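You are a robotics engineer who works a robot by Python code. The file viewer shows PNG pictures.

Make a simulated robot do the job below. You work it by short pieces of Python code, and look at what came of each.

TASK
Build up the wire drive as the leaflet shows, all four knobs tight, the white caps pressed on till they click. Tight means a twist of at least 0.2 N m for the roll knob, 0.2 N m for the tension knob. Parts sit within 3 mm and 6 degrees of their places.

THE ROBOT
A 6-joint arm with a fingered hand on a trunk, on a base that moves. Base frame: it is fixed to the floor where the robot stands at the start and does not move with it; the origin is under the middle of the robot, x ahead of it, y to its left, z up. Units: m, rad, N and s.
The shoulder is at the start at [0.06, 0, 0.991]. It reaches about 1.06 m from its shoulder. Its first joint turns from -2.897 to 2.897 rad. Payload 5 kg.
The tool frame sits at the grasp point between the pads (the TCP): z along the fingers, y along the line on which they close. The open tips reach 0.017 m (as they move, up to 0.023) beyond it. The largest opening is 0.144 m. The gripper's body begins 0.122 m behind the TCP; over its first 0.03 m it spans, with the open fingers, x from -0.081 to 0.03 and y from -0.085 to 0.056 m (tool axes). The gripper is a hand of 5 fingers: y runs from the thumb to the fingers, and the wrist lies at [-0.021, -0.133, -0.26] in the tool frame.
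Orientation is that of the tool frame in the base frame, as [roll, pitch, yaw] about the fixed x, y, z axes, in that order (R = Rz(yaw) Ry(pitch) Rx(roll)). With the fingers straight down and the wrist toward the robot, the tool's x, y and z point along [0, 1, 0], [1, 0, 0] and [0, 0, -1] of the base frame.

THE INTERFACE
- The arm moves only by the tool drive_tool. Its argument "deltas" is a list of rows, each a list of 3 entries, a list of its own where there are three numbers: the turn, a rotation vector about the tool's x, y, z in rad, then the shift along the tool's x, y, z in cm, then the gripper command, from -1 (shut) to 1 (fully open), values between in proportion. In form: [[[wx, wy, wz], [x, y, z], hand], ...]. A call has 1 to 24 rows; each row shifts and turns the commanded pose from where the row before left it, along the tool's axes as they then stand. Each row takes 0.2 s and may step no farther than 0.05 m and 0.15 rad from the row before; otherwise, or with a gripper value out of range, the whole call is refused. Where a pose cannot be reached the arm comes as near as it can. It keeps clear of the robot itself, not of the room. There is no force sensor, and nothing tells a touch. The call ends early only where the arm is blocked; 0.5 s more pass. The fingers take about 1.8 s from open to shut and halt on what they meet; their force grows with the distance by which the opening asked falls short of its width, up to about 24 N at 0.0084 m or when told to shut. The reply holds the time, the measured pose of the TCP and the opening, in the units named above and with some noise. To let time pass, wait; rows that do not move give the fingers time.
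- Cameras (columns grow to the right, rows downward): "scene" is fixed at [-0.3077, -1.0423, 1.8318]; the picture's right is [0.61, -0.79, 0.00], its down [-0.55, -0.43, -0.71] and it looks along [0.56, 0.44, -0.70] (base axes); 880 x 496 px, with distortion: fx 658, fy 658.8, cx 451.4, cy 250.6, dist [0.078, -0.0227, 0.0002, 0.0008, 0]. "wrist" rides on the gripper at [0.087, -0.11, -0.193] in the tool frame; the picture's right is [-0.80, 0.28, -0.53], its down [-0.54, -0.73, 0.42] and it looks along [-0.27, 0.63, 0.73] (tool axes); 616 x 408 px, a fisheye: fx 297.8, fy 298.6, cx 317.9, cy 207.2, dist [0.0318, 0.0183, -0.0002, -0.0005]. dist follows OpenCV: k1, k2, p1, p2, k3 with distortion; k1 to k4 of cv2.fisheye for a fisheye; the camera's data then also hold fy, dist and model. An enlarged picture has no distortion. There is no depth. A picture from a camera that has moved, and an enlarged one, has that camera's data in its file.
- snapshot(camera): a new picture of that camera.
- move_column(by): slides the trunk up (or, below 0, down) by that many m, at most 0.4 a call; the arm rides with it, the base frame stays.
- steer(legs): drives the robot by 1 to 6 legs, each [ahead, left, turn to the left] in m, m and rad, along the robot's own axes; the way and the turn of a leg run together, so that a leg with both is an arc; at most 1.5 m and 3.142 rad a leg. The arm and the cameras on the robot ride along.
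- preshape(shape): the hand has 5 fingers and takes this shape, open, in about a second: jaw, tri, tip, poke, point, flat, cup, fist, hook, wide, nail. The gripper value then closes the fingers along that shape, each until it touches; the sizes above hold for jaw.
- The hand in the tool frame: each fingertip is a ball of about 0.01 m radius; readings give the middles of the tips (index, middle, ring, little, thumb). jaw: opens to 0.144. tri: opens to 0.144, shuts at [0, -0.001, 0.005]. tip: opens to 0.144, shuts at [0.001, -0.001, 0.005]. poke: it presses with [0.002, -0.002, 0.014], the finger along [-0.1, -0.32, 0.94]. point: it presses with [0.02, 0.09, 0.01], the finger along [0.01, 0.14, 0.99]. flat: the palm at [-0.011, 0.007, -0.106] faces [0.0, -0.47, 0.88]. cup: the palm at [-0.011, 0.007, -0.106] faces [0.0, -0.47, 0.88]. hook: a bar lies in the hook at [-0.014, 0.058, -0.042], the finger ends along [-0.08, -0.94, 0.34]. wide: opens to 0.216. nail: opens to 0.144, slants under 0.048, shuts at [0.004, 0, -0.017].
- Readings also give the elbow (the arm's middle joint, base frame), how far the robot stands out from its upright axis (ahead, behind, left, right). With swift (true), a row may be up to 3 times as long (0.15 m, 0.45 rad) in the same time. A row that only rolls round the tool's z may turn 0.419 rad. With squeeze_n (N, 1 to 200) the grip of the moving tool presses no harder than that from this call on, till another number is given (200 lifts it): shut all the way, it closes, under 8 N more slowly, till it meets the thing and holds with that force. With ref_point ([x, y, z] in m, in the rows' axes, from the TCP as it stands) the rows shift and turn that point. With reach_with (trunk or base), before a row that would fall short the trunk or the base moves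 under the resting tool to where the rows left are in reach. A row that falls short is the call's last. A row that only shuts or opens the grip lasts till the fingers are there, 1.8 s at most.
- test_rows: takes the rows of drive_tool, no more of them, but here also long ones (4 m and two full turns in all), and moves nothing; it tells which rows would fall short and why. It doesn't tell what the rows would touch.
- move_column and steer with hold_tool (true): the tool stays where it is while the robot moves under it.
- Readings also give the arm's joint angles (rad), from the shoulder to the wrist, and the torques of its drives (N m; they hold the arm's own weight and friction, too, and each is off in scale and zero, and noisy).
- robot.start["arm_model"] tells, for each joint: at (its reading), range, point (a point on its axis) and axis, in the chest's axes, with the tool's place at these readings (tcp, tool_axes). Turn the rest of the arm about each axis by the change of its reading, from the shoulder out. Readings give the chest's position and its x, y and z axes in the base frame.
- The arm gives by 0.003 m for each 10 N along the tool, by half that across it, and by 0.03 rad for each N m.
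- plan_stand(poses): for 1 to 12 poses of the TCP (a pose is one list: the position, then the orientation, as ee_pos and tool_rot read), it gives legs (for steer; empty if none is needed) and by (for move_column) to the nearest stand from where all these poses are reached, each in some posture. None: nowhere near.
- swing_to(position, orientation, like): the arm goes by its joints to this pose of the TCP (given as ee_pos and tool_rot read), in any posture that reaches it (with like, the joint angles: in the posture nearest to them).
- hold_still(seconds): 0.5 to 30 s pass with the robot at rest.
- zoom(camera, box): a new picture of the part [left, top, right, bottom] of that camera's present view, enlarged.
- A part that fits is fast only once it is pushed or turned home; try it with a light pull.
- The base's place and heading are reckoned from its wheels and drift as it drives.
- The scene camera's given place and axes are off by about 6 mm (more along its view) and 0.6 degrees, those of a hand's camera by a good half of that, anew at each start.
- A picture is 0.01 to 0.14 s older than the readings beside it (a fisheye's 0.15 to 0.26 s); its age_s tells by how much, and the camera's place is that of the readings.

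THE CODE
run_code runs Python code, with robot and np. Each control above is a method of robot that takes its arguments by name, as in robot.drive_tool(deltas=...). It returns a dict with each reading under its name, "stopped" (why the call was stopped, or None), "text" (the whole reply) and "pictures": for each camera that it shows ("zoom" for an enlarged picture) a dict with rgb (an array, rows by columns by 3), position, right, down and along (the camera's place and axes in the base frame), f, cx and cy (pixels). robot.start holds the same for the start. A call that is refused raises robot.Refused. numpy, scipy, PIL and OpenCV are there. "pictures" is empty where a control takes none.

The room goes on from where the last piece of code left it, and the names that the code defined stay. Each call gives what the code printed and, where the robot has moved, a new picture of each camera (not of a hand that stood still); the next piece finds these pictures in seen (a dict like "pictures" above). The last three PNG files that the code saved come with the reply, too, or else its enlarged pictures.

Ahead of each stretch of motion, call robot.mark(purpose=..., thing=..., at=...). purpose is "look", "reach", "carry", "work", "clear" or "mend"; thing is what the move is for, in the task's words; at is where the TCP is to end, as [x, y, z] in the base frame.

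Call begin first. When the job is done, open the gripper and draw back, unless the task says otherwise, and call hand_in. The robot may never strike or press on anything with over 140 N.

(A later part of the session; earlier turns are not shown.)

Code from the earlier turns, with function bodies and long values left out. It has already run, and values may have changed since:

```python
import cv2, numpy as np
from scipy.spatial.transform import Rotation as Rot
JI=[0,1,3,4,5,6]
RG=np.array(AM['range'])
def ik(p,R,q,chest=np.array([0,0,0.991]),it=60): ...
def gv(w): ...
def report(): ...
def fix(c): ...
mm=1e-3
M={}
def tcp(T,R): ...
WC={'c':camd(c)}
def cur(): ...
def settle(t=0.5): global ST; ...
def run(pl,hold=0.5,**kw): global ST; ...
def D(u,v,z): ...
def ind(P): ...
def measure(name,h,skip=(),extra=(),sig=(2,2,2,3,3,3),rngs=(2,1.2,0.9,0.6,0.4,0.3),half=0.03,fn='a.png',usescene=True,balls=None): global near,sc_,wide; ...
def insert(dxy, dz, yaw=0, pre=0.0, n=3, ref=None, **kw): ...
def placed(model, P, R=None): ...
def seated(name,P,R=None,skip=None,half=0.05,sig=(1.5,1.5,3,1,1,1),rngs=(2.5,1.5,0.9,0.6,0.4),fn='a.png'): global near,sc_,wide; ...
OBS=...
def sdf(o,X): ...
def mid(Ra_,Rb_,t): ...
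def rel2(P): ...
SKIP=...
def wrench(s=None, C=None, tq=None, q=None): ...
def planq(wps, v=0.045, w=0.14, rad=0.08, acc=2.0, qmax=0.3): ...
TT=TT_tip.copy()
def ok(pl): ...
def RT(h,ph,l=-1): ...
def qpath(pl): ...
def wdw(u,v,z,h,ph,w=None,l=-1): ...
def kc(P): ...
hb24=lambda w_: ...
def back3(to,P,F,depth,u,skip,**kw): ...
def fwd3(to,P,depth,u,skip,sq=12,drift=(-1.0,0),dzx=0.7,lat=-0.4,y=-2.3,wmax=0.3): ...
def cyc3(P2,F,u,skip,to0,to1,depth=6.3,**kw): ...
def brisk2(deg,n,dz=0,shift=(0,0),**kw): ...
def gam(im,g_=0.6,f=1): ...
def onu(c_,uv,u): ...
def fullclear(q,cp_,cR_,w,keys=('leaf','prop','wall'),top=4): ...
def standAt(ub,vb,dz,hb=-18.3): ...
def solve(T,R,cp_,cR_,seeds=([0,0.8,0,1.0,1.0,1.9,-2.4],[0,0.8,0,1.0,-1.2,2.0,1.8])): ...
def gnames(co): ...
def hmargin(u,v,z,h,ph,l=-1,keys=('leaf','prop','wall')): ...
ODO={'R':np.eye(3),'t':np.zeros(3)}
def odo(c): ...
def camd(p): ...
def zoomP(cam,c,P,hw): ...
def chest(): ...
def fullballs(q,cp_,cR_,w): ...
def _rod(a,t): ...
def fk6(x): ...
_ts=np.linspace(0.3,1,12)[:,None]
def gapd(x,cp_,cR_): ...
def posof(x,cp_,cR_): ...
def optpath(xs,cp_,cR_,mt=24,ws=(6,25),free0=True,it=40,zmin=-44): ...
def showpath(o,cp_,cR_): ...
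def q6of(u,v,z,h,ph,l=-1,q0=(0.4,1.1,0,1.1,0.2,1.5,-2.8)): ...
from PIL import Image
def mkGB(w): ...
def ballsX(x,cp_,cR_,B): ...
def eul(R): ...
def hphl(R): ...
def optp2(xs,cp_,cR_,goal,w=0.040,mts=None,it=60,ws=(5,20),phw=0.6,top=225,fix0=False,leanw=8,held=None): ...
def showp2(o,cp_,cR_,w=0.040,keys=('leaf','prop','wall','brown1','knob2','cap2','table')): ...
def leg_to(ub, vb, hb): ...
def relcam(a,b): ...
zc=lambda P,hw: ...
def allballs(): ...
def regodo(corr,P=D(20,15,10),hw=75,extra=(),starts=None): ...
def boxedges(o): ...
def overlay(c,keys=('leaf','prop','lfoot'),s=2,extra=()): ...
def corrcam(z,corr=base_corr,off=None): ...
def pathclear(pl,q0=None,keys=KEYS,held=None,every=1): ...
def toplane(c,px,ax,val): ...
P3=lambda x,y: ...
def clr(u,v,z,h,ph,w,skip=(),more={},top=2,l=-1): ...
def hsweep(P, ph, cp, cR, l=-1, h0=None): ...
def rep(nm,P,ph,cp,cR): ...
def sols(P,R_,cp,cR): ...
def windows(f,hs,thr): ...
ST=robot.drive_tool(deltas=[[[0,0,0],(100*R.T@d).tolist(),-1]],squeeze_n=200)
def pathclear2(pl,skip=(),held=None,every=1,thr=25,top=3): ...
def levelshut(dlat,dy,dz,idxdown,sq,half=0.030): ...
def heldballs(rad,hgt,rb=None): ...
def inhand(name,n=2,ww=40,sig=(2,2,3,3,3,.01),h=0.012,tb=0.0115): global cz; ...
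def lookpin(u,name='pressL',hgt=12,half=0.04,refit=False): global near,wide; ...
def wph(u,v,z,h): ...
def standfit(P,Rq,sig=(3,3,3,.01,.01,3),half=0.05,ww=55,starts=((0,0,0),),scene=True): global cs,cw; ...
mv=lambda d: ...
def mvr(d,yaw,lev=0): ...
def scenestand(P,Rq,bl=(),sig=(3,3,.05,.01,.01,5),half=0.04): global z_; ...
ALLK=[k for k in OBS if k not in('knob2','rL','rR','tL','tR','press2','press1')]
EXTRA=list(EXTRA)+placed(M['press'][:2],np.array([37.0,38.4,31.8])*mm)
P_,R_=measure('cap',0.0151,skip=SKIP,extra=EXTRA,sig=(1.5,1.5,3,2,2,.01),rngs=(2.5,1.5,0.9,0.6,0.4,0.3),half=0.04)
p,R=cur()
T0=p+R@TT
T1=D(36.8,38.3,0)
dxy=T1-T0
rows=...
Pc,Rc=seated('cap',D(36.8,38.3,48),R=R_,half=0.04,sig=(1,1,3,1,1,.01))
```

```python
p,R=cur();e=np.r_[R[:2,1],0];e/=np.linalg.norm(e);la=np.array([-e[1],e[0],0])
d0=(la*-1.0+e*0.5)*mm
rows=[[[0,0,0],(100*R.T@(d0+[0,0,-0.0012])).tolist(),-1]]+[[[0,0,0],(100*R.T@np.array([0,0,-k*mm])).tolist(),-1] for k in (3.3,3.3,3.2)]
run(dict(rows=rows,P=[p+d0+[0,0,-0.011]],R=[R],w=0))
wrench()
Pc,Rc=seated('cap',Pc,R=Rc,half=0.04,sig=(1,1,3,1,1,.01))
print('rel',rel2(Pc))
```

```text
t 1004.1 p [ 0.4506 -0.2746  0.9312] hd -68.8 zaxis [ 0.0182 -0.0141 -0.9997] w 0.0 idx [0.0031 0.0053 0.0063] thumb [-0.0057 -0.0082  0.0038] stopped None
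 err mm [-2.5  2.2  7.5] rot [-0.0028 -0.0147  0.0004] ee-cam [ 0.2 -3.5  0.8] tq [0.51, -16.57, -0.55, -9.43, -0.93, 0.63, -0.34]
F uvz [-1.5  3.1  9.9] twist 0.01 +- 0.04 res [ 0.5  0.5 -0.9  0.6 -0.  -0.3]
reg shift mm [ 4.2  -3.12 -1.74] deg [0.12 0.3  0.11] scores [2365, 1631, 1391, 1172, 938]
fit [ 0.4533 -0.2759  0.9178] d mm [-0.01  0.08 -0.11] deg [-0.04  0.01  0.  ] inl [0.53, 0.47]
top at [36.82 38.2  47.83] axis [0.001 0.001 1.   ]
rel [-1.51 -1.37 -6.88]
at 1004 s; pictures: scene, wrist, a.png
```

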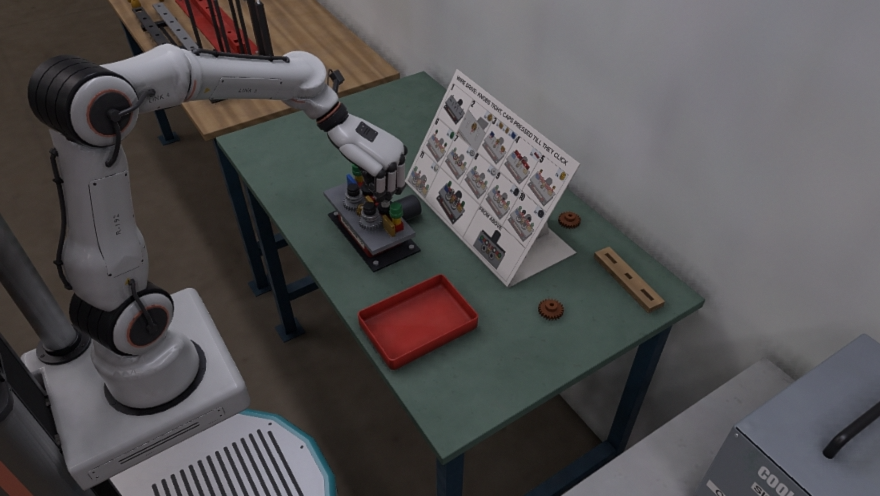

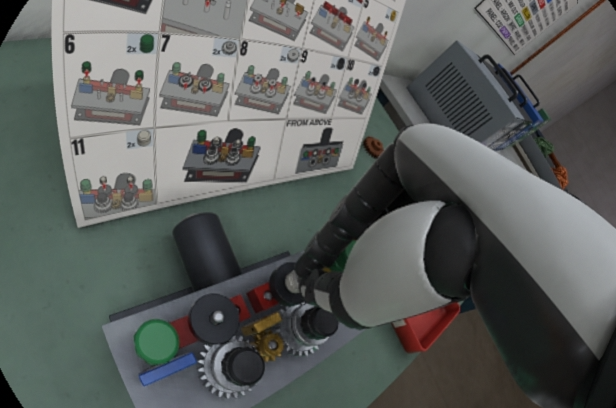

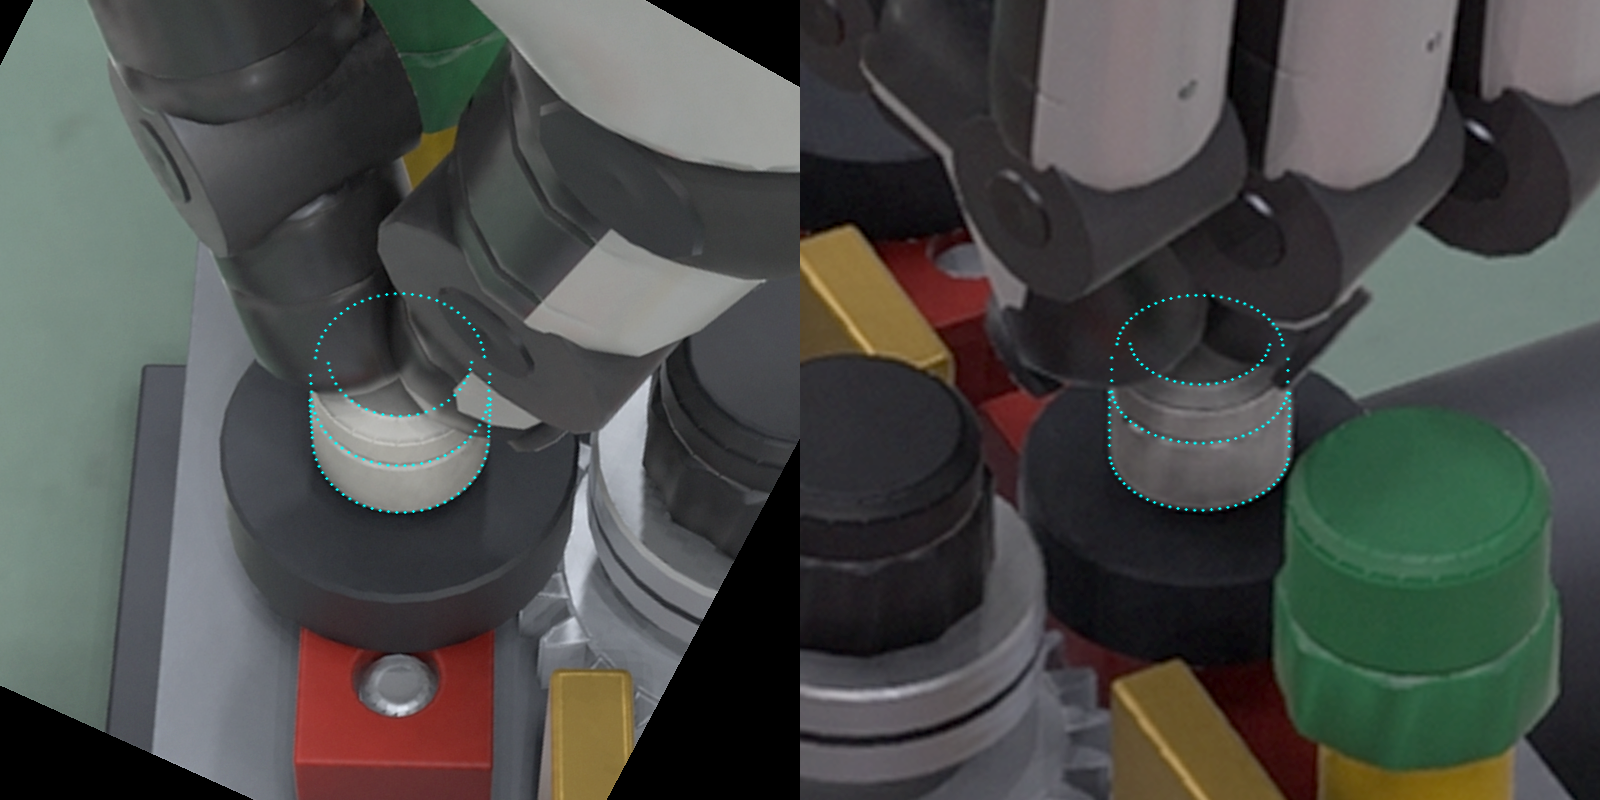

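```python
p,R=cur();e=np.r_[R[:2,1],0];e/=np.linalg.norm(e);la=np.array([-e[1],e[0],0])
d0=(la*-0.8+e*-1.2)*mm
rows=[[[0,0,0],(100*R.T@(d0/2+[0,0,-0.003])).tolist(),-1]]*2
run(dict(rows=rows,P=[p+d0+[0,0,-0.006]],R=[R],w=0))
wrench()
Pc,Rc=seated('cap',Pc,R=Rc,half=0.04,sig=(1,1,3,1,1,.01))
print('rel',rel2(Pc))
```

```text
t 1005.5 p [ 0.4518 -0.2757  0.9299] hd -68.8 zaxis [ 0.0226 -0.016  -0.9996] w 0.0 idx [0.0033 0.0039 0.0061] thumb [-0.0067 -0.008   0.0036] stopped None
 err mm [-1.8  1.2  6.4] rot [-0.0039 -0.0098 -0.0028] ee-cam [-0.  -1.9  0.1] tq [-0.28, -10.95, -0.39, -4.5, 0.26, 1.11, -0.4]
F uvz [-0.7  3.6 19.8] twist 0.09 +- 0.04 res [-1.4  1.1  0.5 -1.4  0.6  0.4]
reg shift mm [ 3.19 -2.53 -1.69] deg [0.08 0.37 0.21] scores [2414, 1794, 1443, 1437, 1216]
fit [ 0.4533 -0.2759  0.9178] d mm [ 0.02 -0.01  0.01] deg [-0.01 -0.02 -0.  ] inl [0.53, 0.41]
top at [36.83 38.22 47.83] axis [0.001 0.001 1.   ]
rel [-1.54 -1.94 -5.6 ]
at 1005 s; pictures: scene, wrist, a.png
```

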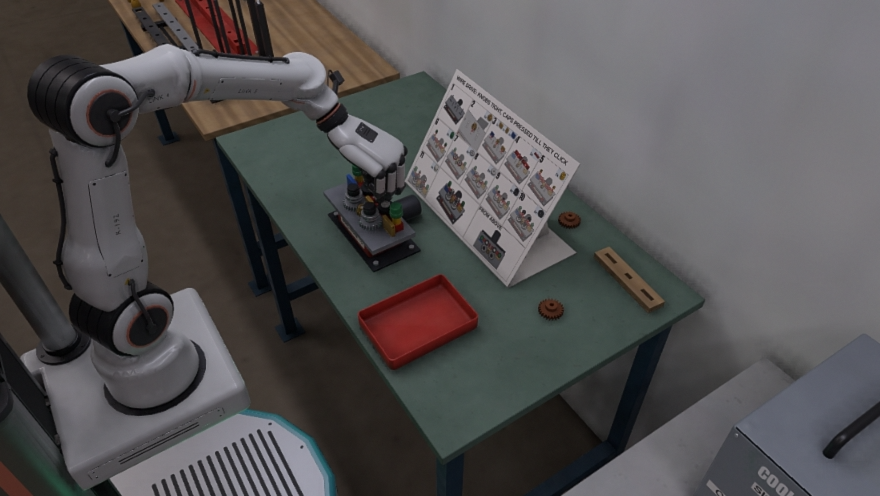

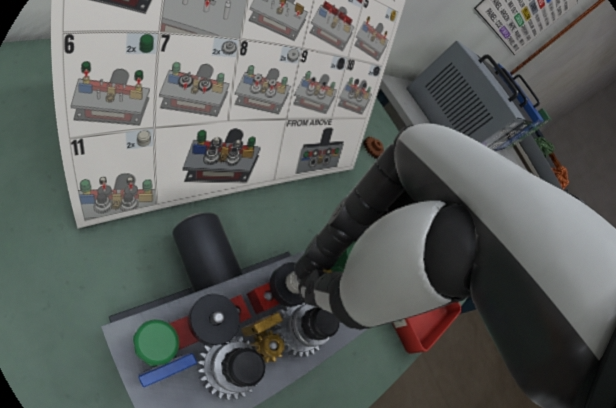

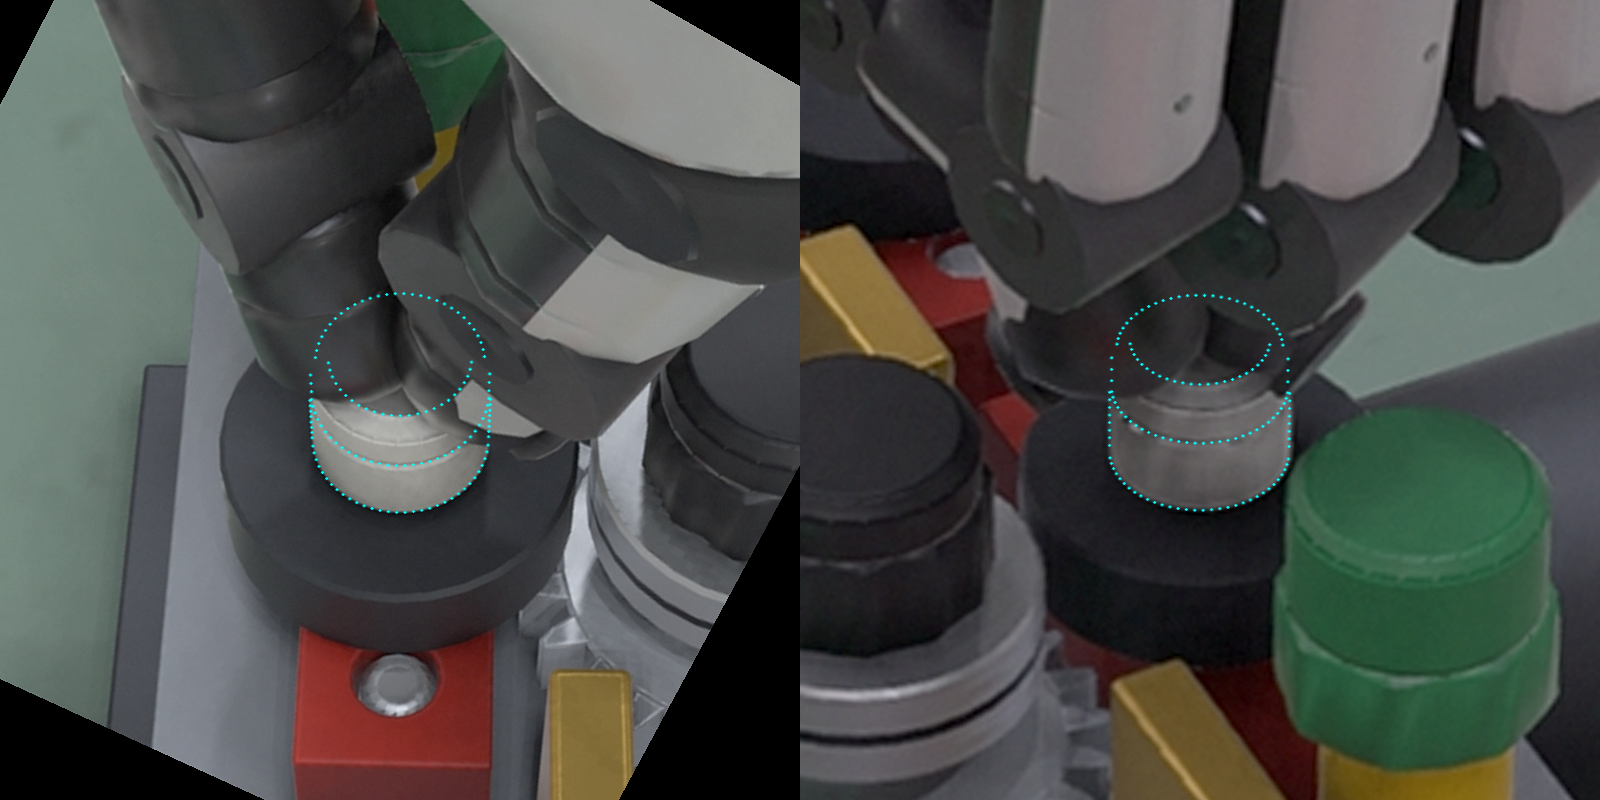

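```python
p,R=cur();e=np.r_[R[:2,1],0];e/=np.linalg.norm(e);la=np.array([-e[1],e[0],0])
R0=Rot.from_rotvec([0.002,0.012,0]).as_matrix()@R   # hand without load
def row(d,w): return [[0,0,0],(100*R0.T@np.array(d)*mm).tolist(),gv(w)]
d0=la*0.4+e*2.8
rows=[row([0,0,7],0),row([0,0,8],0),row([0,0,0],0.029),row(d0+[0,0,-2],0.029),row([0,0,-5],0.029),row([0,0,-5.5],0.029)]
run(dict(rows=rows,P=[p],R=[R0],w=0.029))
wrench()
Pc,Rc=seated('cap',Pc,R=Rc,half=0.04,sig=(1,1,3,1,1,.01))
print('rel',rel2(Pc))
```

```text
t 1008.5 p [ 0.4483 -0.2777  0.9242] hd -69.1 zaxis [ 0.0064 -0.0137 -0.9999] w 0.0287 idx [0.0007 0.0238 0.0062] thumb [-0.0002 -0.0258  0.0041] stopped None
 err mm [-6.8  0.6 -4. ] rot [-0.0011 -0.0022 -0.0082] ee-cam [ 0.8 -1.8 -0.4] tq [-0.13, -22.37, -0.56, -14.72, -2.21, -0.45, -0.01]
F uvz [ 0.1 -0.   0.2] twist -0.01 +- 0.04 res [-0.1 -0.1  0.2 -0.1  0.   0.1]
reg shift mm [ 4.74 -1.87 -2.62] deg [0.14 0.26 0.29] scores [2182, 1850, 1677, 1079, 889]
fit [ 0.4532 -0.2758  0.9179] d mm [-0.08  0.06  0.08] deg [-0.38 -0.2  -0.  ] inl [0.79, 0.45]
top at [36.79 38.12 47.91] axis [-0.004 -0.004  1.   ]
rel [ 0.79 -2.51  1.09]
at 1008 s; pictures: scene, wrist, a.png
```

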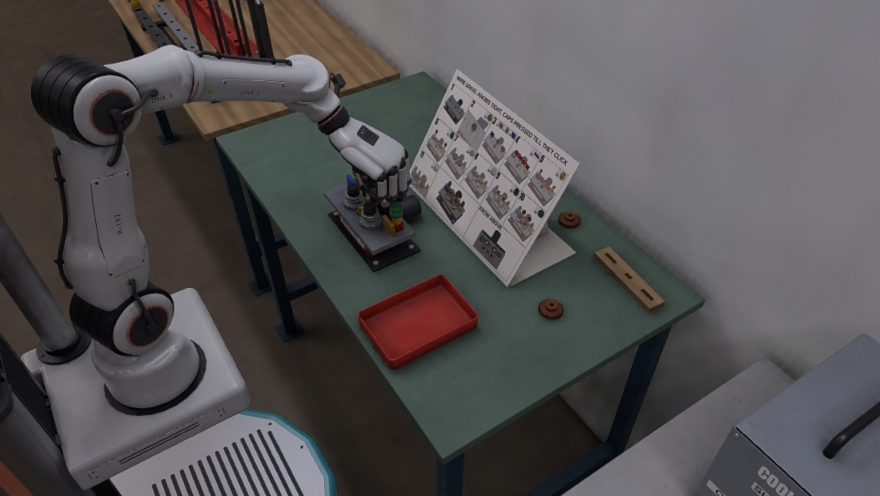

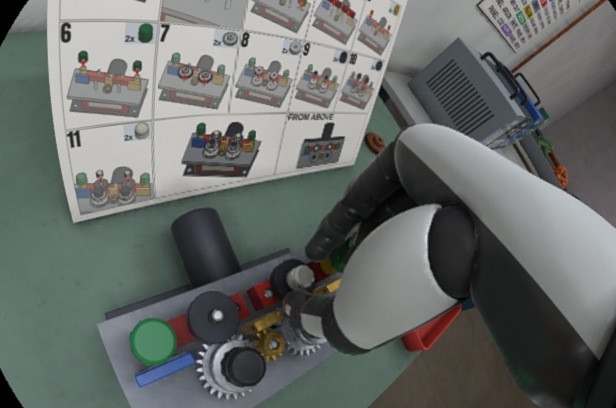

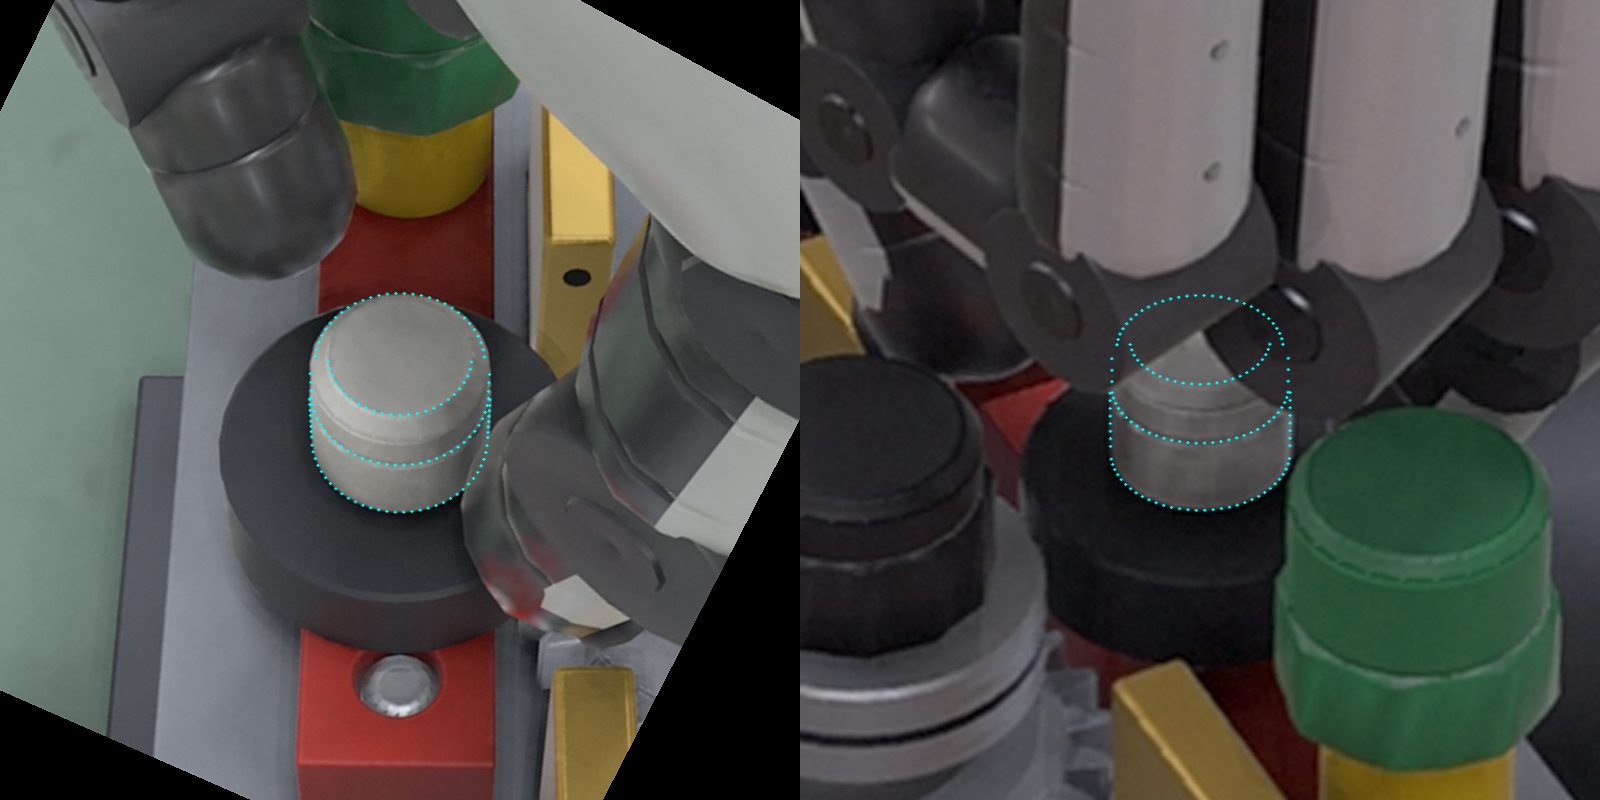

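```python
p,R=cur();e=np.r_[R[:2,1],0];e/=np.linalg.norm(e);la=np.array([-e[1],e[0],0]);R0=R
rows=[row(la*0.5+[0,0,-2.8],0.024),[[0,0,0],[0,0,0],-1],[[0,0,0],[0,0,0],-1]]
run(dict(rows=rows,P=[p+[0,0,-0.0028]],R=[R0],w=0),hold=0,squeeze_n=9)
wrench()
rows=[row([0,0,2.3],0),row([0,0,2.3],0)]
run(dict(rows=rows,P=[p+[0,0,0.0018]],R=[R0],w=0))
wrench()
Pc,Rc=seated('cap',Pc,R=Rc,half=0.04,sig=(1,1,3,1,1,.01))
print('rel',rel2(Pc))
```

```text
t 1010.5 p [ 0.4503 -0.2772  0.9216] hd -69.0 zaxis [ 0.008  -0.0134 -0.9999] w 0.0119 idx [0.0004 0.0152 0.0066] thumb [ 0.0003 -0.0199  0.004 ] stopped None
 err mm [-2.8  2.4  2.8] rot [-0.0022 -0.0062 -0.0036] ee-cam [-1.4 -1.7 -1.2] tq [-0.31, -22.21, -0.45, -15.0, -2.22, -0.58, 0.01]
F uvz [ 0.4 -0.5  0.2] twist -0.03 +- 0.04 res [-0.2  0.3 -0.1 -0.2  0.1  0. ]
t 1011.9 p [ 0.4491 -0.2764  0.9261] hd -68.9 zaxis [ 0.0075 -0.0136 -0.9999] w 0.0134 idx [0.0018 0.0134 0.005 ] thumb [ 0.0008 -0.0146  0.0031] stopped None
 err mm [-4.   3.2  2.7] rot [-0.0024 -0.0056 -0.0015] ee-cam [ 0.4 -2.5  0.4] tq [-0.78, -20.51, -0.5, -13.64, -1.6, -0.44, -0.07]
F uvz [1.3 0.4 3.3] twist -0.04 +- 0.04 res [ 0.2  0.3 -0.5  0.3  0.  -0.2]
reg shift mm [ 4.58 -2.5  -1.84] deg [0.11 0.2  0.1 ] scores [2217, 1522, 1332, 1096, 1005]
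fit [ 0.4533 -0.2758  0.9178] d mm [ 0.07  0.   -0.06] deg [ 0.02  0.   -0.  ] inl [0.4, 0.5]
top at [36.76 38.19 47.85] axis [-0.003 -0.004  1.   ]
rel [ 0.05 -2.09 -1.68]
at 1012 s; pictures: scene, wrist, a.png
```

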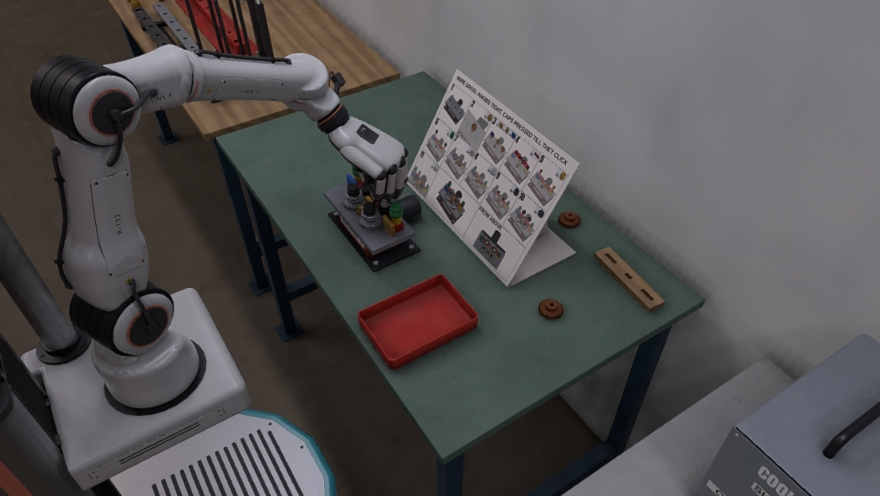

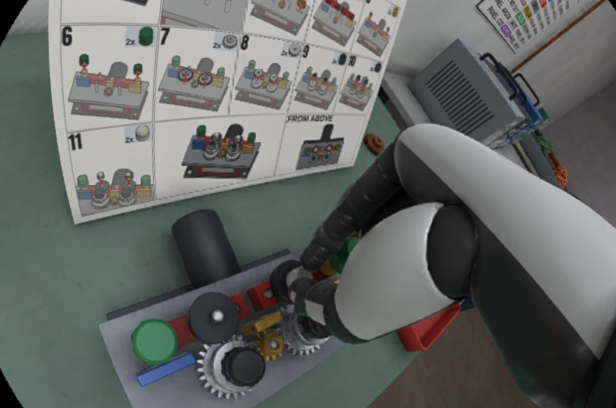

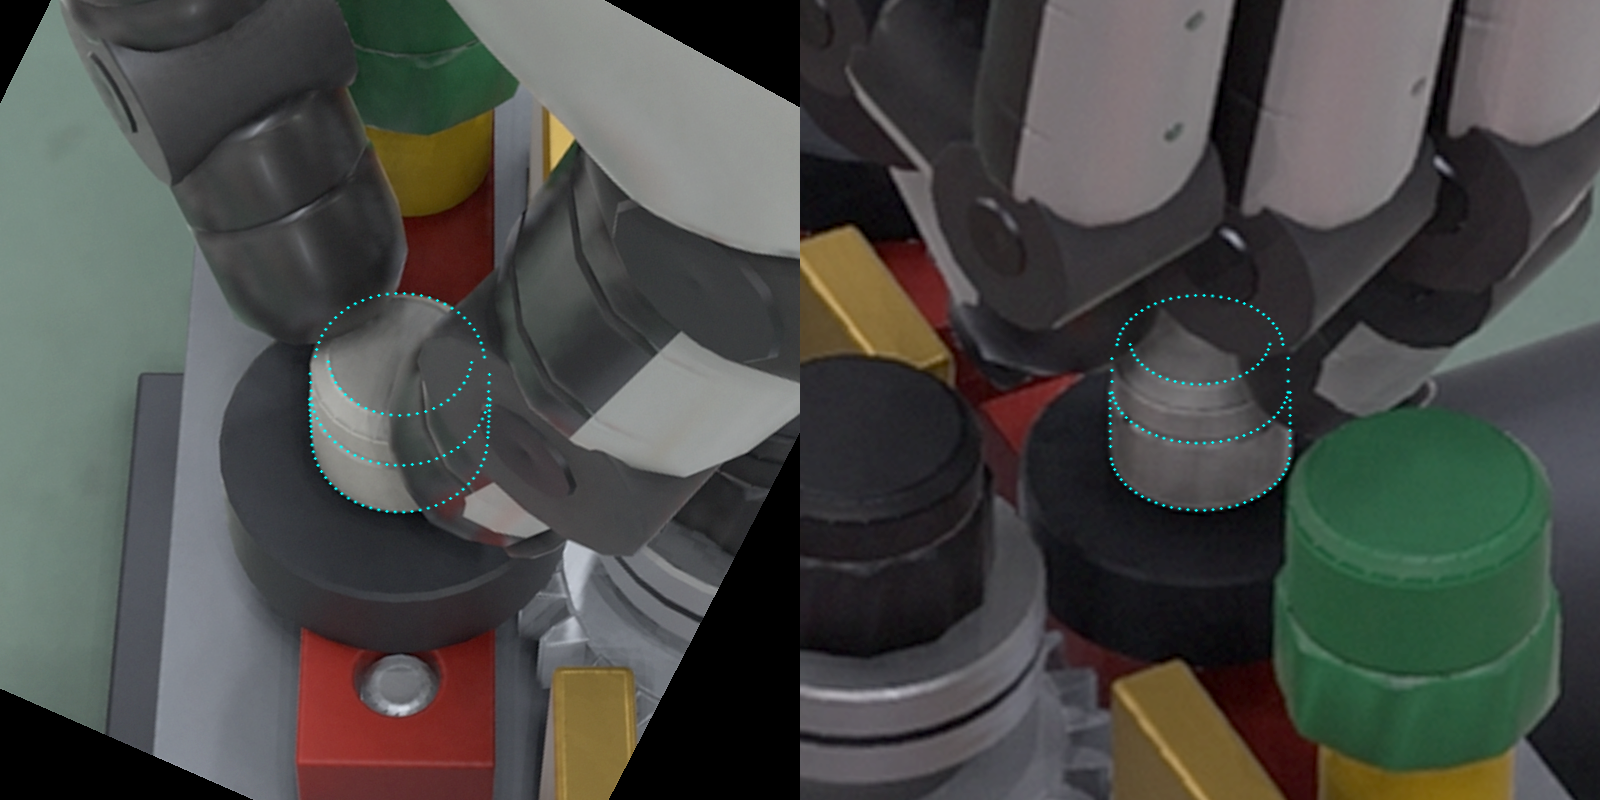

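```python
OBS['capR']=('c',36.8,38.2,9,32.7,47.9)
ALLK=[k for k in ALLK if k!='cap1']+['capR']
EXTRA=list(EXTRA)+placed(M['cap'],np.array([36.8,38.2,47.85])*mm)
for k in ('leaf','prop','lfoot','wall','knob2','cap2','brown1','brownh','holder','table'): print(k,OBS[k])
print(RG[JI],JI)
print(ODO)
x,y,h=ST['robot x, y, heading'];print(ind(np.array([x,y,0.87])),np.degrees(h),leg_to(140,-320,-18.3))
```

```text
leaf ('o', array([ 94.5   , 253.4744,  60.5184]), array([212. , 152.5,   4.5]), array([[ 1.    ,  0.    ,  0.    ],
       [ 0.    ,  0.4954, -0.8686],
       [ 0.    ,  0.8686,  0.4954]]))
prop ('o', array([ 94.5   , 319.2331,  30.8439]), array([128.    , 101.4409,   6.    ]), array([[ 1.    ,  0.    ,  0.    ],
       [ 0.    , -0.276 ,  0.9612],
       [ 0.    ,  0.9612,  0.276 ]]))
lfoot ('b', array([ 95.5, 272. , -67.5]), array([213.,  92.,   2.]))
wall ('b', array([  0., 615., 300.]), array([2000.,  100., 1500.]))
knob2 ('c', 93.7, 405.2, 14, -69.3, -49.5)
cap2 ('c', 34, 419, 9, -69.3, -54.2)
brown1 ('c', 216, 423, 26, -69.3, -59)
brownh ('c', 216, 423, 12, -69.3, -49)
holder ('b', array([397., 385., -58.]), array([110.,  22.,  11.]))
table ('b', array([  3.    , 174.    , -84.3186]), array([550., 324.,  15.]))
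[[-2.8623  2.8623]
 [-1.4661  2.0595]
 [ 0.0349  2.5656]
 [-2.8623  2.8623]
 [-2.8623  2.8623]
 [-3.002   3.002 ]] [0, 1, 3, 4, 5, 6]
{'R': array([[1., 0., 0.],
       [0., 1., 0.],
       [0., 0., 1.]]), 't': array([0.   , 0.002, 0.   ])}
[ 133.0428 -557.9607   -1.0975] -18.73571990077792 [0.23862802926994742, -0.007754943350718442, 0.007604746885037705]
at 1012 s; pictures: none, as the robot has not moved
```

```python
KEYS=('leaf','prop','wall','brown1','brownh','cap2','table')
B_,N_=mkGB(0.030);rr_=np.r_[B_[:,3]*1000,51,47,np.full(len(_ts),44)];NN_=list(N_)+['wrist']*2+['fore']*len(_ts)
for stand in [(140,-320),(100,-320),(180,-320),(140,-300)]:
    cp_,cR_=standAt(*stand,0.187)
    out=[]
    for h in range(70,125,3):
        for ph in range(0,25,3):
            R_=RT(h,ph,-1);q,e_,sv=ik(cR_.T@(tcp(D(36,418,-58),R_)-cp_),cR_.T@R_,np.array((0.4,1.1,0,1.1,0.2,1.5,-2.8)),np.zeros(3),it=80)
            if e_>2e-4: continue
            X,_,_=ballsX(q[JI],cp_,cR_,B_);ds={k:(sdf(OBS[k],X)-rr_) for k in ('leaf','prop','wall')}
            m=min(d.min() for d in ds.values());out.append((m,h,ph,q[JI].round(2),{k:(round(d.min()),NN_[d.argmin()]) for k,d in ds.items()}))
    out.sort(key=lambda r:-r[0]);print(stand)
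    for o_ in out[:3]: print('  ',o_)
    for ph in (0,3,6,9):
        oo=[o_ for o_ in out if o_[2]==ph]
        if oo: print('   ph',oo[0])
```

```text
(140, -320)
   (np.float64(23.160399256282517), 97, 15, array([ 0.06,  1.17,  1.04,  0.34,  1.43, -2.95]), {'leaf': (24, 'fore'), 'prop': (23, np.str_('cam')), 'wall': (23, 'wrist')})
   (np.float64(18.34159170970821), 94, 12, array([ 0.05,  1.18,  1.01,  0.32,  1.44, -2.85]), {'leaf': (23, np.str_('cam')), 'prop': (25, np.str_('cam')), 'wall': (18, 'wrist')})
   (np.float64(16.035625902659092), 100, 15, array([ 0.06,  1.19,  0.99,  0.3 ,  1.49, -2.98]), {'leaf': (27, 'fore'), 'prop': (26, np.str_('idx')), 'wall': (16, 'wrist')})
   ph (np.float64(6.192886340753947), 76, 0, array([ 0.04,  1.21,  0.93,  0.32,  1.41, -2.44]), {'leaf': (6, np.str_('cam')), 'prop': (27, np.str_('cam')), 'wall': (8, 'wrist')})
   ph (np.float64(7.423880524642868), 82, 3, array([ 0.04,  1.21,  0.93,  0.3 ,  1.44, -2.55]), {'leaf': (12, np.str_('cam')), 'prop': (28, np.str_('cam')), 'wall': (7, 'wrist')})
   ph (np.float64(11.916970745811454), 85, 6, array([ 0.04,  1.19,  0.98,  0.32,  1.41, -2.64]), {'leaf': (12, np.str_('cam')), 'prop': (24, np.str_('cam')), 'wall': (14, 'wrist')})
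   ph (np.float64(13.171637543880522), 88, 9, array([ 0.05,  1.17,  1.02,  0.34,  1.39, -2.73]), {'leaf': (13, np.str_('cam')), 'prop': (20, np.str_('cam')), 'wall': (20, 'wrist')})
(100, -320)
   (np.float64(22.700591689673615), 97, 15, array([ 0.11,  1.18,  1.01,  0.3 ,  1.48, -2.99]), {'leaf': (24, 'fore'), 'prop': (23, np.str_('cam')), 'wall': (23, 'wrist')})
   (np.float64(17.8594079721625), 94, 12, array([ 0.11,  1.19,  0.99,  0.28,  1.48, -2.9 ]), {'leaf': (23, np.str_('cam')), 'prop': (25, np.str_('cam')), 'wall': (18, 'wrist')})
   (np.float64(15.41506946035696), 91, 12, array([ 0.11,  1.16,  1.03,  0.33,  1.43, -2.86]), {'leaf': (15, np.str_('cam')), 'prop': (17, np.str_('cam')), 'wall': (25, 'wrist')})
   ph (np.float64(6.193362622955711), 76, 0, array([ 0.1 ,  1.22,  0.91,  0.28,  1.46, -2.49]), {'leaf': (6, np.str_('cam')), 'prop': (27, np.str_('cam')), 'wall': (7, 'wrist')})
   ph (np.float64(6.903759686081571), 82, 3, array([ 0.1 ,  1.22,  0.91,  0.26,  1.49, -2.6 ]), {'leaf': (12, np.str_('cam')), 'prop': (28, np.str_('cam')), 'wall': (7, 'wrist')})
   ph (np.float64(11.917290427848982), 85, 6, array([ 0.1 ,  1.2 ,  0.96,  0.28,  1.46, -2.69]), {'leaf': (12, np.str_('cam')), 'prop': (24, np.str_('cam')), 'wall': (13, 'wrist')})
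   ph (np.float64(13.171846712498635), 88, 9, array([ 0.1 ,  1.18,  1.  ,  0.3 ,  1.44, -2.77]), {'leaf': (13, np.str_('cam')), 'prop': (20, np.str_('cam')), 'wall': (19, 'wrist')})
(180, -320)
   (np.float64(23.461073096385782), 97, 15, array([-0.  ,  1.16,  1.04,  0.38,  1.38, -2.9 ]), {'leaf': (25, 'fore'), 'prop': (23, np.str_('cam')), 'wall': (24, 'wrist')})
   (np.float64(20.80520771623408), 100, 18, array([ 0.01,  1.15,  1.07,  0.4 ,  1.38, -2.99]), {'leaf': (21, 'fore'), 'prop': (21, np.str_('idx')), 'wall': (28, 'wrist')})
   (np.float64(18.875694305448746), 94, 12, array([-0.01,  1.17,  1.01,  0.36,  1.39, -2.8 ]), {'leaf': (23, np.str_('cam')), 'prop': (25, np.str_('cam')), 'wall': (19, 'wrist')})
   ph (np.float64(6.190609121961508), 76, 0, array([-0.01,  1.21,  0.94,  0.35,  1.37, -2.38]), {'leaf': (6, np.str_('cam')), 'prop': (27, np.str_('cam')), 'wall': (8, 'wrist')})
   ph (np.float64(7.999668010603273), 82, 3, array([-0.01,  1.21,  0.94,  0.33,  1.4 , -2.5 ]), {'leaf': (12, np.str_('cam')), 'prop': (28, np.str_('cam')), 'wall': (8, 'wrist')})
   ph (np.float64(11.915377342061873), 85, 6, array([-0.01,  1.19,  0.98,  0.35,  1.37, -2.59]), {'leaf': (12, np.str_('cam')), 'prop': (24, np.str_('cam')), 'wall': (14, 'wrist')})
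   ph (np.float64(13.496571769383593), 91, 9, array([-0.01,  1.19,  0.98,  0.33,  1.41, -2.71]), {'leaf': (20, np.str_('cam')), 'prop': (28, np.str_('cam')), 'wall': (13, 'wrist')})
(140, -300)
   (np.float64(22.90396681703629), 97, 15, array([ 0.06,  1.11,  1.16,  0.38,  1.38, -2.97]), {'leaf': (26, np.str_('cam')), 'prop': (23, np.str_('cam')), 'wall': (23, 'wrist')})
   (np.float64(18.08719702224846), 94, 12, array([ 0.05,  1.12,  1.13,  0.36,  1.38, -2.88]), {'leaf': (23, np.str_('cam')), 'prop': (25, np.str_('cam')), 'wall': (18, 'wrist')})
   (np.float64(15.41502494038194), 91, 12, array([ 0.05,  1.09,  1.17,  0.4 ,  1.33, -2.84]), {'leaf': (15, np.str_('cam')), 'prop': (17, np.str_('cam')), 'wall': (25, 'wrist')})
   ph (np.float64(6.193315703724302), 76, 0, array([ 0.04,  1.15,  1.07,  0.36,  1.35, -2.46]), {'leaf': (6, np.str_('cam')), 'prop': (27, np.str_('cam')), 'wall': (7, 'wrist')})
   ph (np.float64(7.159278676524366), 82, 3, array([ 0.04,  1.14,  1.07,  0.34,  1.38, -2.58]), {'leaf': (12, np.str_('cam')), 'prop': (28, np.str_('cam')), 'wall': (7, 'wrist')})
   ph (np.float64(11.917232278015945), 85, 6, array([ 0.04,  1.12,  1.11,  0.36,  1.36, -2.66]), {'leaf': (12, np.str_('cam')), 'prop': (24, np.str_('cam')), 'wall': (13, 'wrist')})
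   ph (np.float64(13.171794402493902), 88, 9, array([ 0.05,  1.11,  1.14,  0.38,  1.34, -2.75]), {'leaf': (13, np.str_('cam')), 'prop': (20, np.str_('cam')), 'wall': (19, 'wrist')})
at 1012 s; pictures: none, as the robot has not moved
```

```python
cp_,cR_=standAt(140,-320,0.187)
W0=[(252,425,238,55,13,-2),(262,432,190,69,13.5,-1),(264,438,110,78,14,3),(254,443,35,85,15,6),(232,448,-8,89,16.5,8),(207,455,-33,91.5,18,8),(160,455,-42,90.5,18,4),(112,447,-42,90,17,0),(72,432,-40,93,15,-1),(36,418,-40,96,14,-1)]
xs=[];q0=(0.2,0.8,0,1.1,0.6,1.2,-2.4)
for w_ in W0:
    xs.append(q6of(*w_,q0=q0));q0=np.insert(xs[-1],2,0)
xs=np.array(xs);showp2(xs,cp_,cR_,w=0.032,keys=KEYS)
o,cost=optp2(xs,cp_,cR_,np.array([36,418,-40.]),w=0.032,mts=dict(leaf=28,prop=28,wall=28,brown1=14,brownh=14,table=14),it=50,top=222)
print(cost);showp2(o,cp_,cR_,w=0.032,keys=KEYS)
```

```text
[252. 425. 238.] [55. 13. -2.] [ 0.37  0.66  1.18  0.31  1.48 -2.39] wa:31lit
[262. 432. 190.] [69. 14. -1.] [ 0.38  0.84  0.99  0.2   1.68 -2.65] wa:29lit
[264. 438. 110.] [78. 14.  3.] [ 0.35  0.96  0.96  0.16  1.63 -2.78] wa:27p4
[254. 443.  35.] [85. 15.  6.] [ 0.32  1.06  0.96  0.17  1.53 -2.87] le:28sta wa:27p4 br:38ina
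[232. 448.  -8.] [89. 17.  8.] [ 0.29  1.1   0.99  0.21  1.42 -2.91] le:26sta wa:25p4 br:20idx br:20idx ta:27ina
[207. 455. -33.] [91. 18.  8.] [ 0.25  1.14  0.99  0.25  1.38 -2.95] le:16cam wa:21p4 br:17idx br:22idx ta:16ina
[160. 455. -42.] [91. 18.  4.] [ 0.21  1.16  0.98  0.31  1.39 -2.94] le:18cam wa:21p4 br:22thu br:30thu ta:14ina
[112. 447. -42.] [90. 17. -0.] [ 0.16  1.17  0.99  0.35  1.42 -2.93] le:19cam pr:35cam wa:18wri ca:11idx ta:16ina
[ 72. 432. -40.] [93. 15. -1.] [ 0.11  1.16  1.01  0.33  1.45 -2.91] le:17cam pr:29cam wa:18wri ca:3ina ta:18ina
[ 36. 418. -40.] [96. 14. -1.] [ 0.06  1.14  1.04  0.33  1.45 -2.91] le:16cam pr:28cam wa:21wri ca:11idx ta:18ina
382.3508951304209
[267. 430. 230.] [56. 13. -2.] [ 0.39  0.71  1.11  0.29  1.52 -2.4 ] wa:27lit
[269. 434. 168.] [67. 13.  1.] [ 0.38  0.83  1.04  0.22  1.58 -2.6 ] wa:27lit
[269. 438. 103.] [76. 14.  4.] [ 0.36  0.95  0.99  0.18  1.58 -2.76] wa:28p4
[263. 441.  43.] [83. 15.  6.] [ 0.34  1.05  0.96  0.16  1.54 -2.86] le:39sta wa:28p4
[247. 442.  -5.] [88. 15.  7.] [ 0.31  1.12  0.94  0.17  1.5  -2.92] le:35sta wa:26p4 br:18ina br:13idx ta:29ina
[213. 446. -34.] [90. 16.  5.] [ 0.27  1.17  0.93  0.22  1.47 -2.95] le:19cam wa:22p4 br:13idx br:13idx ta:15ina
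[153. 452. -44.] [90. 17.  2.] [ 0.21  1.18  0.95  0.31  1.44 -2.95] le:21cam wa:21p4 br:22thu br:30thu ca:33idx ta:13ina
[ 91. 449. -45.] [89. 18. -2.] [ 0.15  1.17  1.01  0.42  1.39 -2.93] le:24cam pr:26cam wa:23wri ca:10idx ta:13tna
[ 64. 451. -45.] [90. 19. -1.] [ 0.11  1.15  1.04  0.44  1.34 -2.92] le:20cam pr:25cam wa:21wri ca:2idx ta:13ina
[ 36. 418. -40.] [97. 15. -1.] [ 0.06  1.14  1.04  0.32  1.46 -2.94] le:18cam pr:30cam wa:21wri ca:11idx ta:18ina
at 1012 s; pictures: none, as the robot has not moved
```

```python
robot.mark(purpose='clear',thing='first white cap',at=[float(x) for x in cur()[0]+[0,0,0.2]])
p,R=cur();R0=R
run(dict(rows=[row([0,0,4],0.026),row([0,0,9],0.030)],P=[p+[0,0,0.013]],R=[R],w=0.030),hold=0)
ST=robot.move_column(by=0.187);settle(0.5);report()
print(ST['trunk travel left (down, up)'],ind(cur()[0]))
cp,cR=chest()
o0=q6of(262,428,234,56,13,-2,q0=np.insert(o[0],2,0))
X,pe,Re=ballsX(o0,cp,cR,B_);print(ind(pe+Re@TT),hphl(Re))
pl=planq([(pe,Re,0.032)],v=0.045,w=0.14,acc=2.5)
ok(pl);pathclear2(pl,thr=80,every=2)
```

```text
t 1012.8 p [ 0.4504 -0.2756  0.9377] hd -69.1 zaxis [ 0.007  -0.0145 -0.9999] w 0.0273 idx [0.0017 0.0199 0.0048] thumb [-0.0007 -0.0233  0.0032] stopped None
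 err mm [-3.2  3.4  0.4] rot [-0.003  -0.003  -0.0049] ee-cam [-1.1 -2.5  0.2] tq [0.02, -21.52, -0.71, -15.35, -2.23, -0.57, -0.02]
t 1016.1 p [ 0.4505 -0.2751  1.1241] hd -69.0 zaxis [ 0.0076 -0.0123 -0.9999] w 0.0303 idx [0.001  0.0254 0.0059] thumb [ 0.0007 -0.026   0.0039] stopped None
[-0.589, 0.001] [ 36.4554  34.8231 254.1857]
[256.0037 190.552  233.8438] [55.6678 12.9686 -1.9423]
rows 21 ikerr 0.0000 maxdq 0.29 sv 0.043 q4 1.13..2.03 q [ 0.39  0.69  0.    1.13  0.3   1.52 -2.41] leaf ('tip', np.float64(0.111))
every row is in reach
0 [ 38.  37. 249.] [-68.  -0.  -1.] [-0.4   0.11  1.92 -1.08  1.21  1.3 ] dq0.03  
2 [ 59.  52. 248.] [-55.   1.  -2.] [-0.33  0.07  1.98 -1.05  0.98  1.17] dq0.14  
4 [ 86.  70. 246.] [-40.   2.  -4.] [-0.21  0.04  2.03 -0.92  0.7   0.92] dq0.14  
6 [112.  89. 244.] [-26.   4.  -5.] [-0.08  0.04  2.03 -0.6   0.46  0.44] dq0.27  
8 [130. 101. 243.] [-16.   5.  -5.] [ 0.01  0.07  2.01 -0.17  0.38 -0.12] dq0.28  
10 [145. 111. 242.] [-8.  6. -5.] [ 0.08  0.11  1.97  0.23  0.4  -0.69] dq0.28  
12 [165. 126. 240.] [ 4.  7. -5.] [ 0.17  0.17  1.89  0.53  0.54 -1.26] dq0.28  
14 [192. 145. 238.] [19.  9. -5.] [ 0.27  0.29  1.73  0.6   0.8  -1.72] dq0.20  
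16 [219. 164. 236.] [34. 11. -4.] [ 0.33  0.44  1.53  0.52  1.08 -2.04] dq0.15  
18 [245. 183. 235.] [49. 13. -3.] [ 0.37  0.61  1.26  0.37  1.39 -2.31] dq0.15  
20 [256. 191. 234.] [56. 13. -2.] [ 0.39  0.69  1.13  0.3   1.52 -2.41] dq0.03
at 1016 s; pictures: scene, wrist
```

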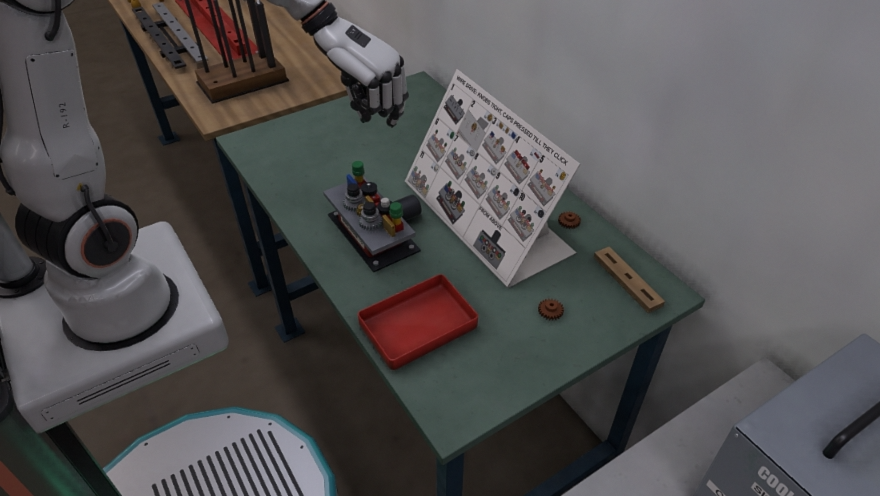

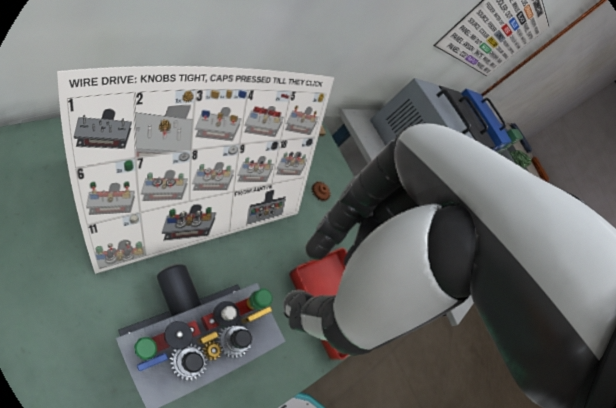

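```python
TH='second white cap'
robot.mark(purpose='reach',thing=TH,at=[float(x) for x in wdw(36,418,-58,96,14)[0]])
run(pl)
p,R=cur();print(ind(p+R@TT),hphl(R),ST['joint angles'])
q=np.array(ST['joint angles'])[JI];cp,cR=chest()
leg=leg_to(140,-320,-18.3);print(leg)
for t in np.linspace(0,1,7):
    c_=cp*(1-t)+cp_*t;X,pe,Re=ballsX(q,c_,mid(cR,cR_,t),B_);print(ind(pe+Re@TT).round(0),{k:round((sdf(OBS[k],X)-rr_).min()) for k in ('leaf','wall')})
```

```text
t 1022.0 p [ 0.5293 -0.5326  1.1097] hd 56.1 zaxis [ 0.1991 -0.102  -0.9747] w 0.0346 idx [0.0006 0.025  0.0044] thumb [ 0.0004 -0.0264  0.0042] stopped None
 err mm [-0.4 -1.3  1.9] rot [-0.0035  0.0053 -0.0005] ee-cam [-0.  -2.1  0.3] tq [-0.51, -35.19, -0.56, -15.59, 2.04, 1.24, 0.05]
[257.3504 190.5382 235.7296] [55.7173 12.83   -1.5963] [0.38, 0.688, 0.0, 1.126, 0.286, 1.522, -2.402]
[0.23862802926994742, -0.007754943350718442, 0.007604746885037705]
[255. 191. 236.] {'leaf': 122, 'wall': 268}
[256. 230. 236.] {'leaf': 88, 'wall': 229}
[257. 270. 236.] {'leaf': 54, 'wall': 189}
[258. 309. 237.] {'leaf': 32, 'wall': 150}
[259. 349. 237.] {'leaf': 36, 'wall': 110}
[259. 389. 237.] {'leaf': 58, 'wall': 71}
[260. 428. 238.] {'leaf': 91, 'wall': 31}
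at 1022 s; pictures: scene, wrist
```

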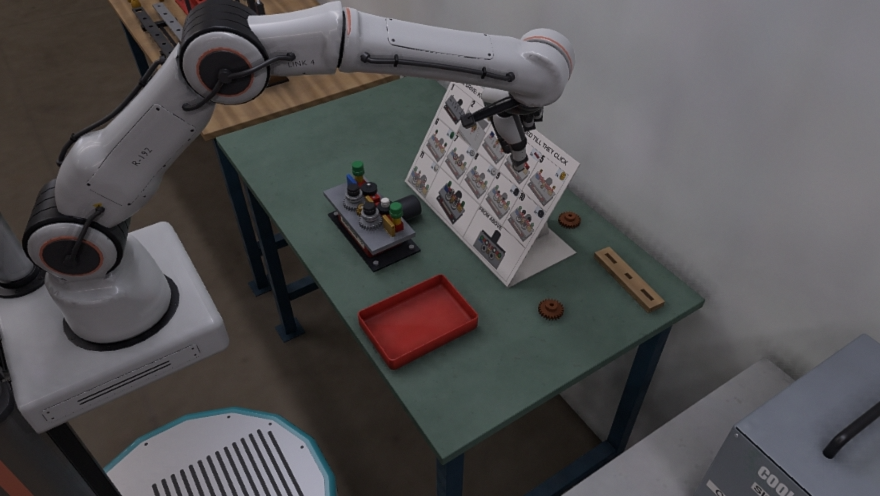

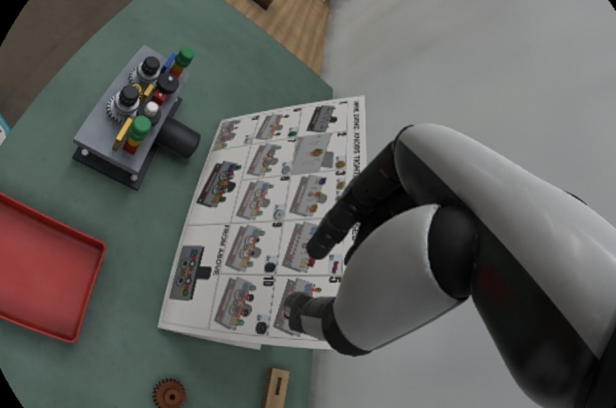

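```python
leg=leg_to(140,-324,-18.3);print(leg)
ST=robot.steer(legs=[leg]);print(ST['stopped']);settle(0.5);report()
p,R=cur();print(ind(p+R@TT),hphl(R),ST['robot x, y, heading'])
Image.fromarray(overlay(fix(WC['c']),extra=[(34,419,-54),(216,423,-49)])).save('b.png')
pp,Rr,z=regodo(np.zeros(6),hw=70)
```

```text
[0.23462807285666848, -0.007773452056740656, 0.007604746885037705]
None
t 1024.5 p [ 0.754  -0.6102  1.1095] hd 56.5 zaxis [ 0.201  -0.1009 -0.9744] w 0.0346 idx [0.0006 0.025  0.0044] thumb [ 0.0004 -0.0264  0.0042] stopped None
[260.6101 428.2543 236.0706] [56.1205 12.8971 -1.618 ] [0.0803, -0.2639, -0.317]
Traceback (most recent call last):
  File "code455", line 4, in <module>
    Image.fromarray(overlay(fix(WC['c']),extra=[(34,419,-54),(216,423,-49)])).save('b.png')
                    ~~~~~~~^^^^^^^^^^^^^^^^^^^^^^^^^^^^^^^^^^^^^^^^^^^^^^^^^
  File "code350", line 10, in overlay
    im=cv2.resize(c['rgb'],None,fx=s,fy=s,interpolation=cv2.INTER_CUBIC);im=(255*(im/255.)**0.75).astype(np.uint8)
                  ~^^^^^^^
KeyError: 'rgb'
at 1025 s; pictures: scene, wrist
```

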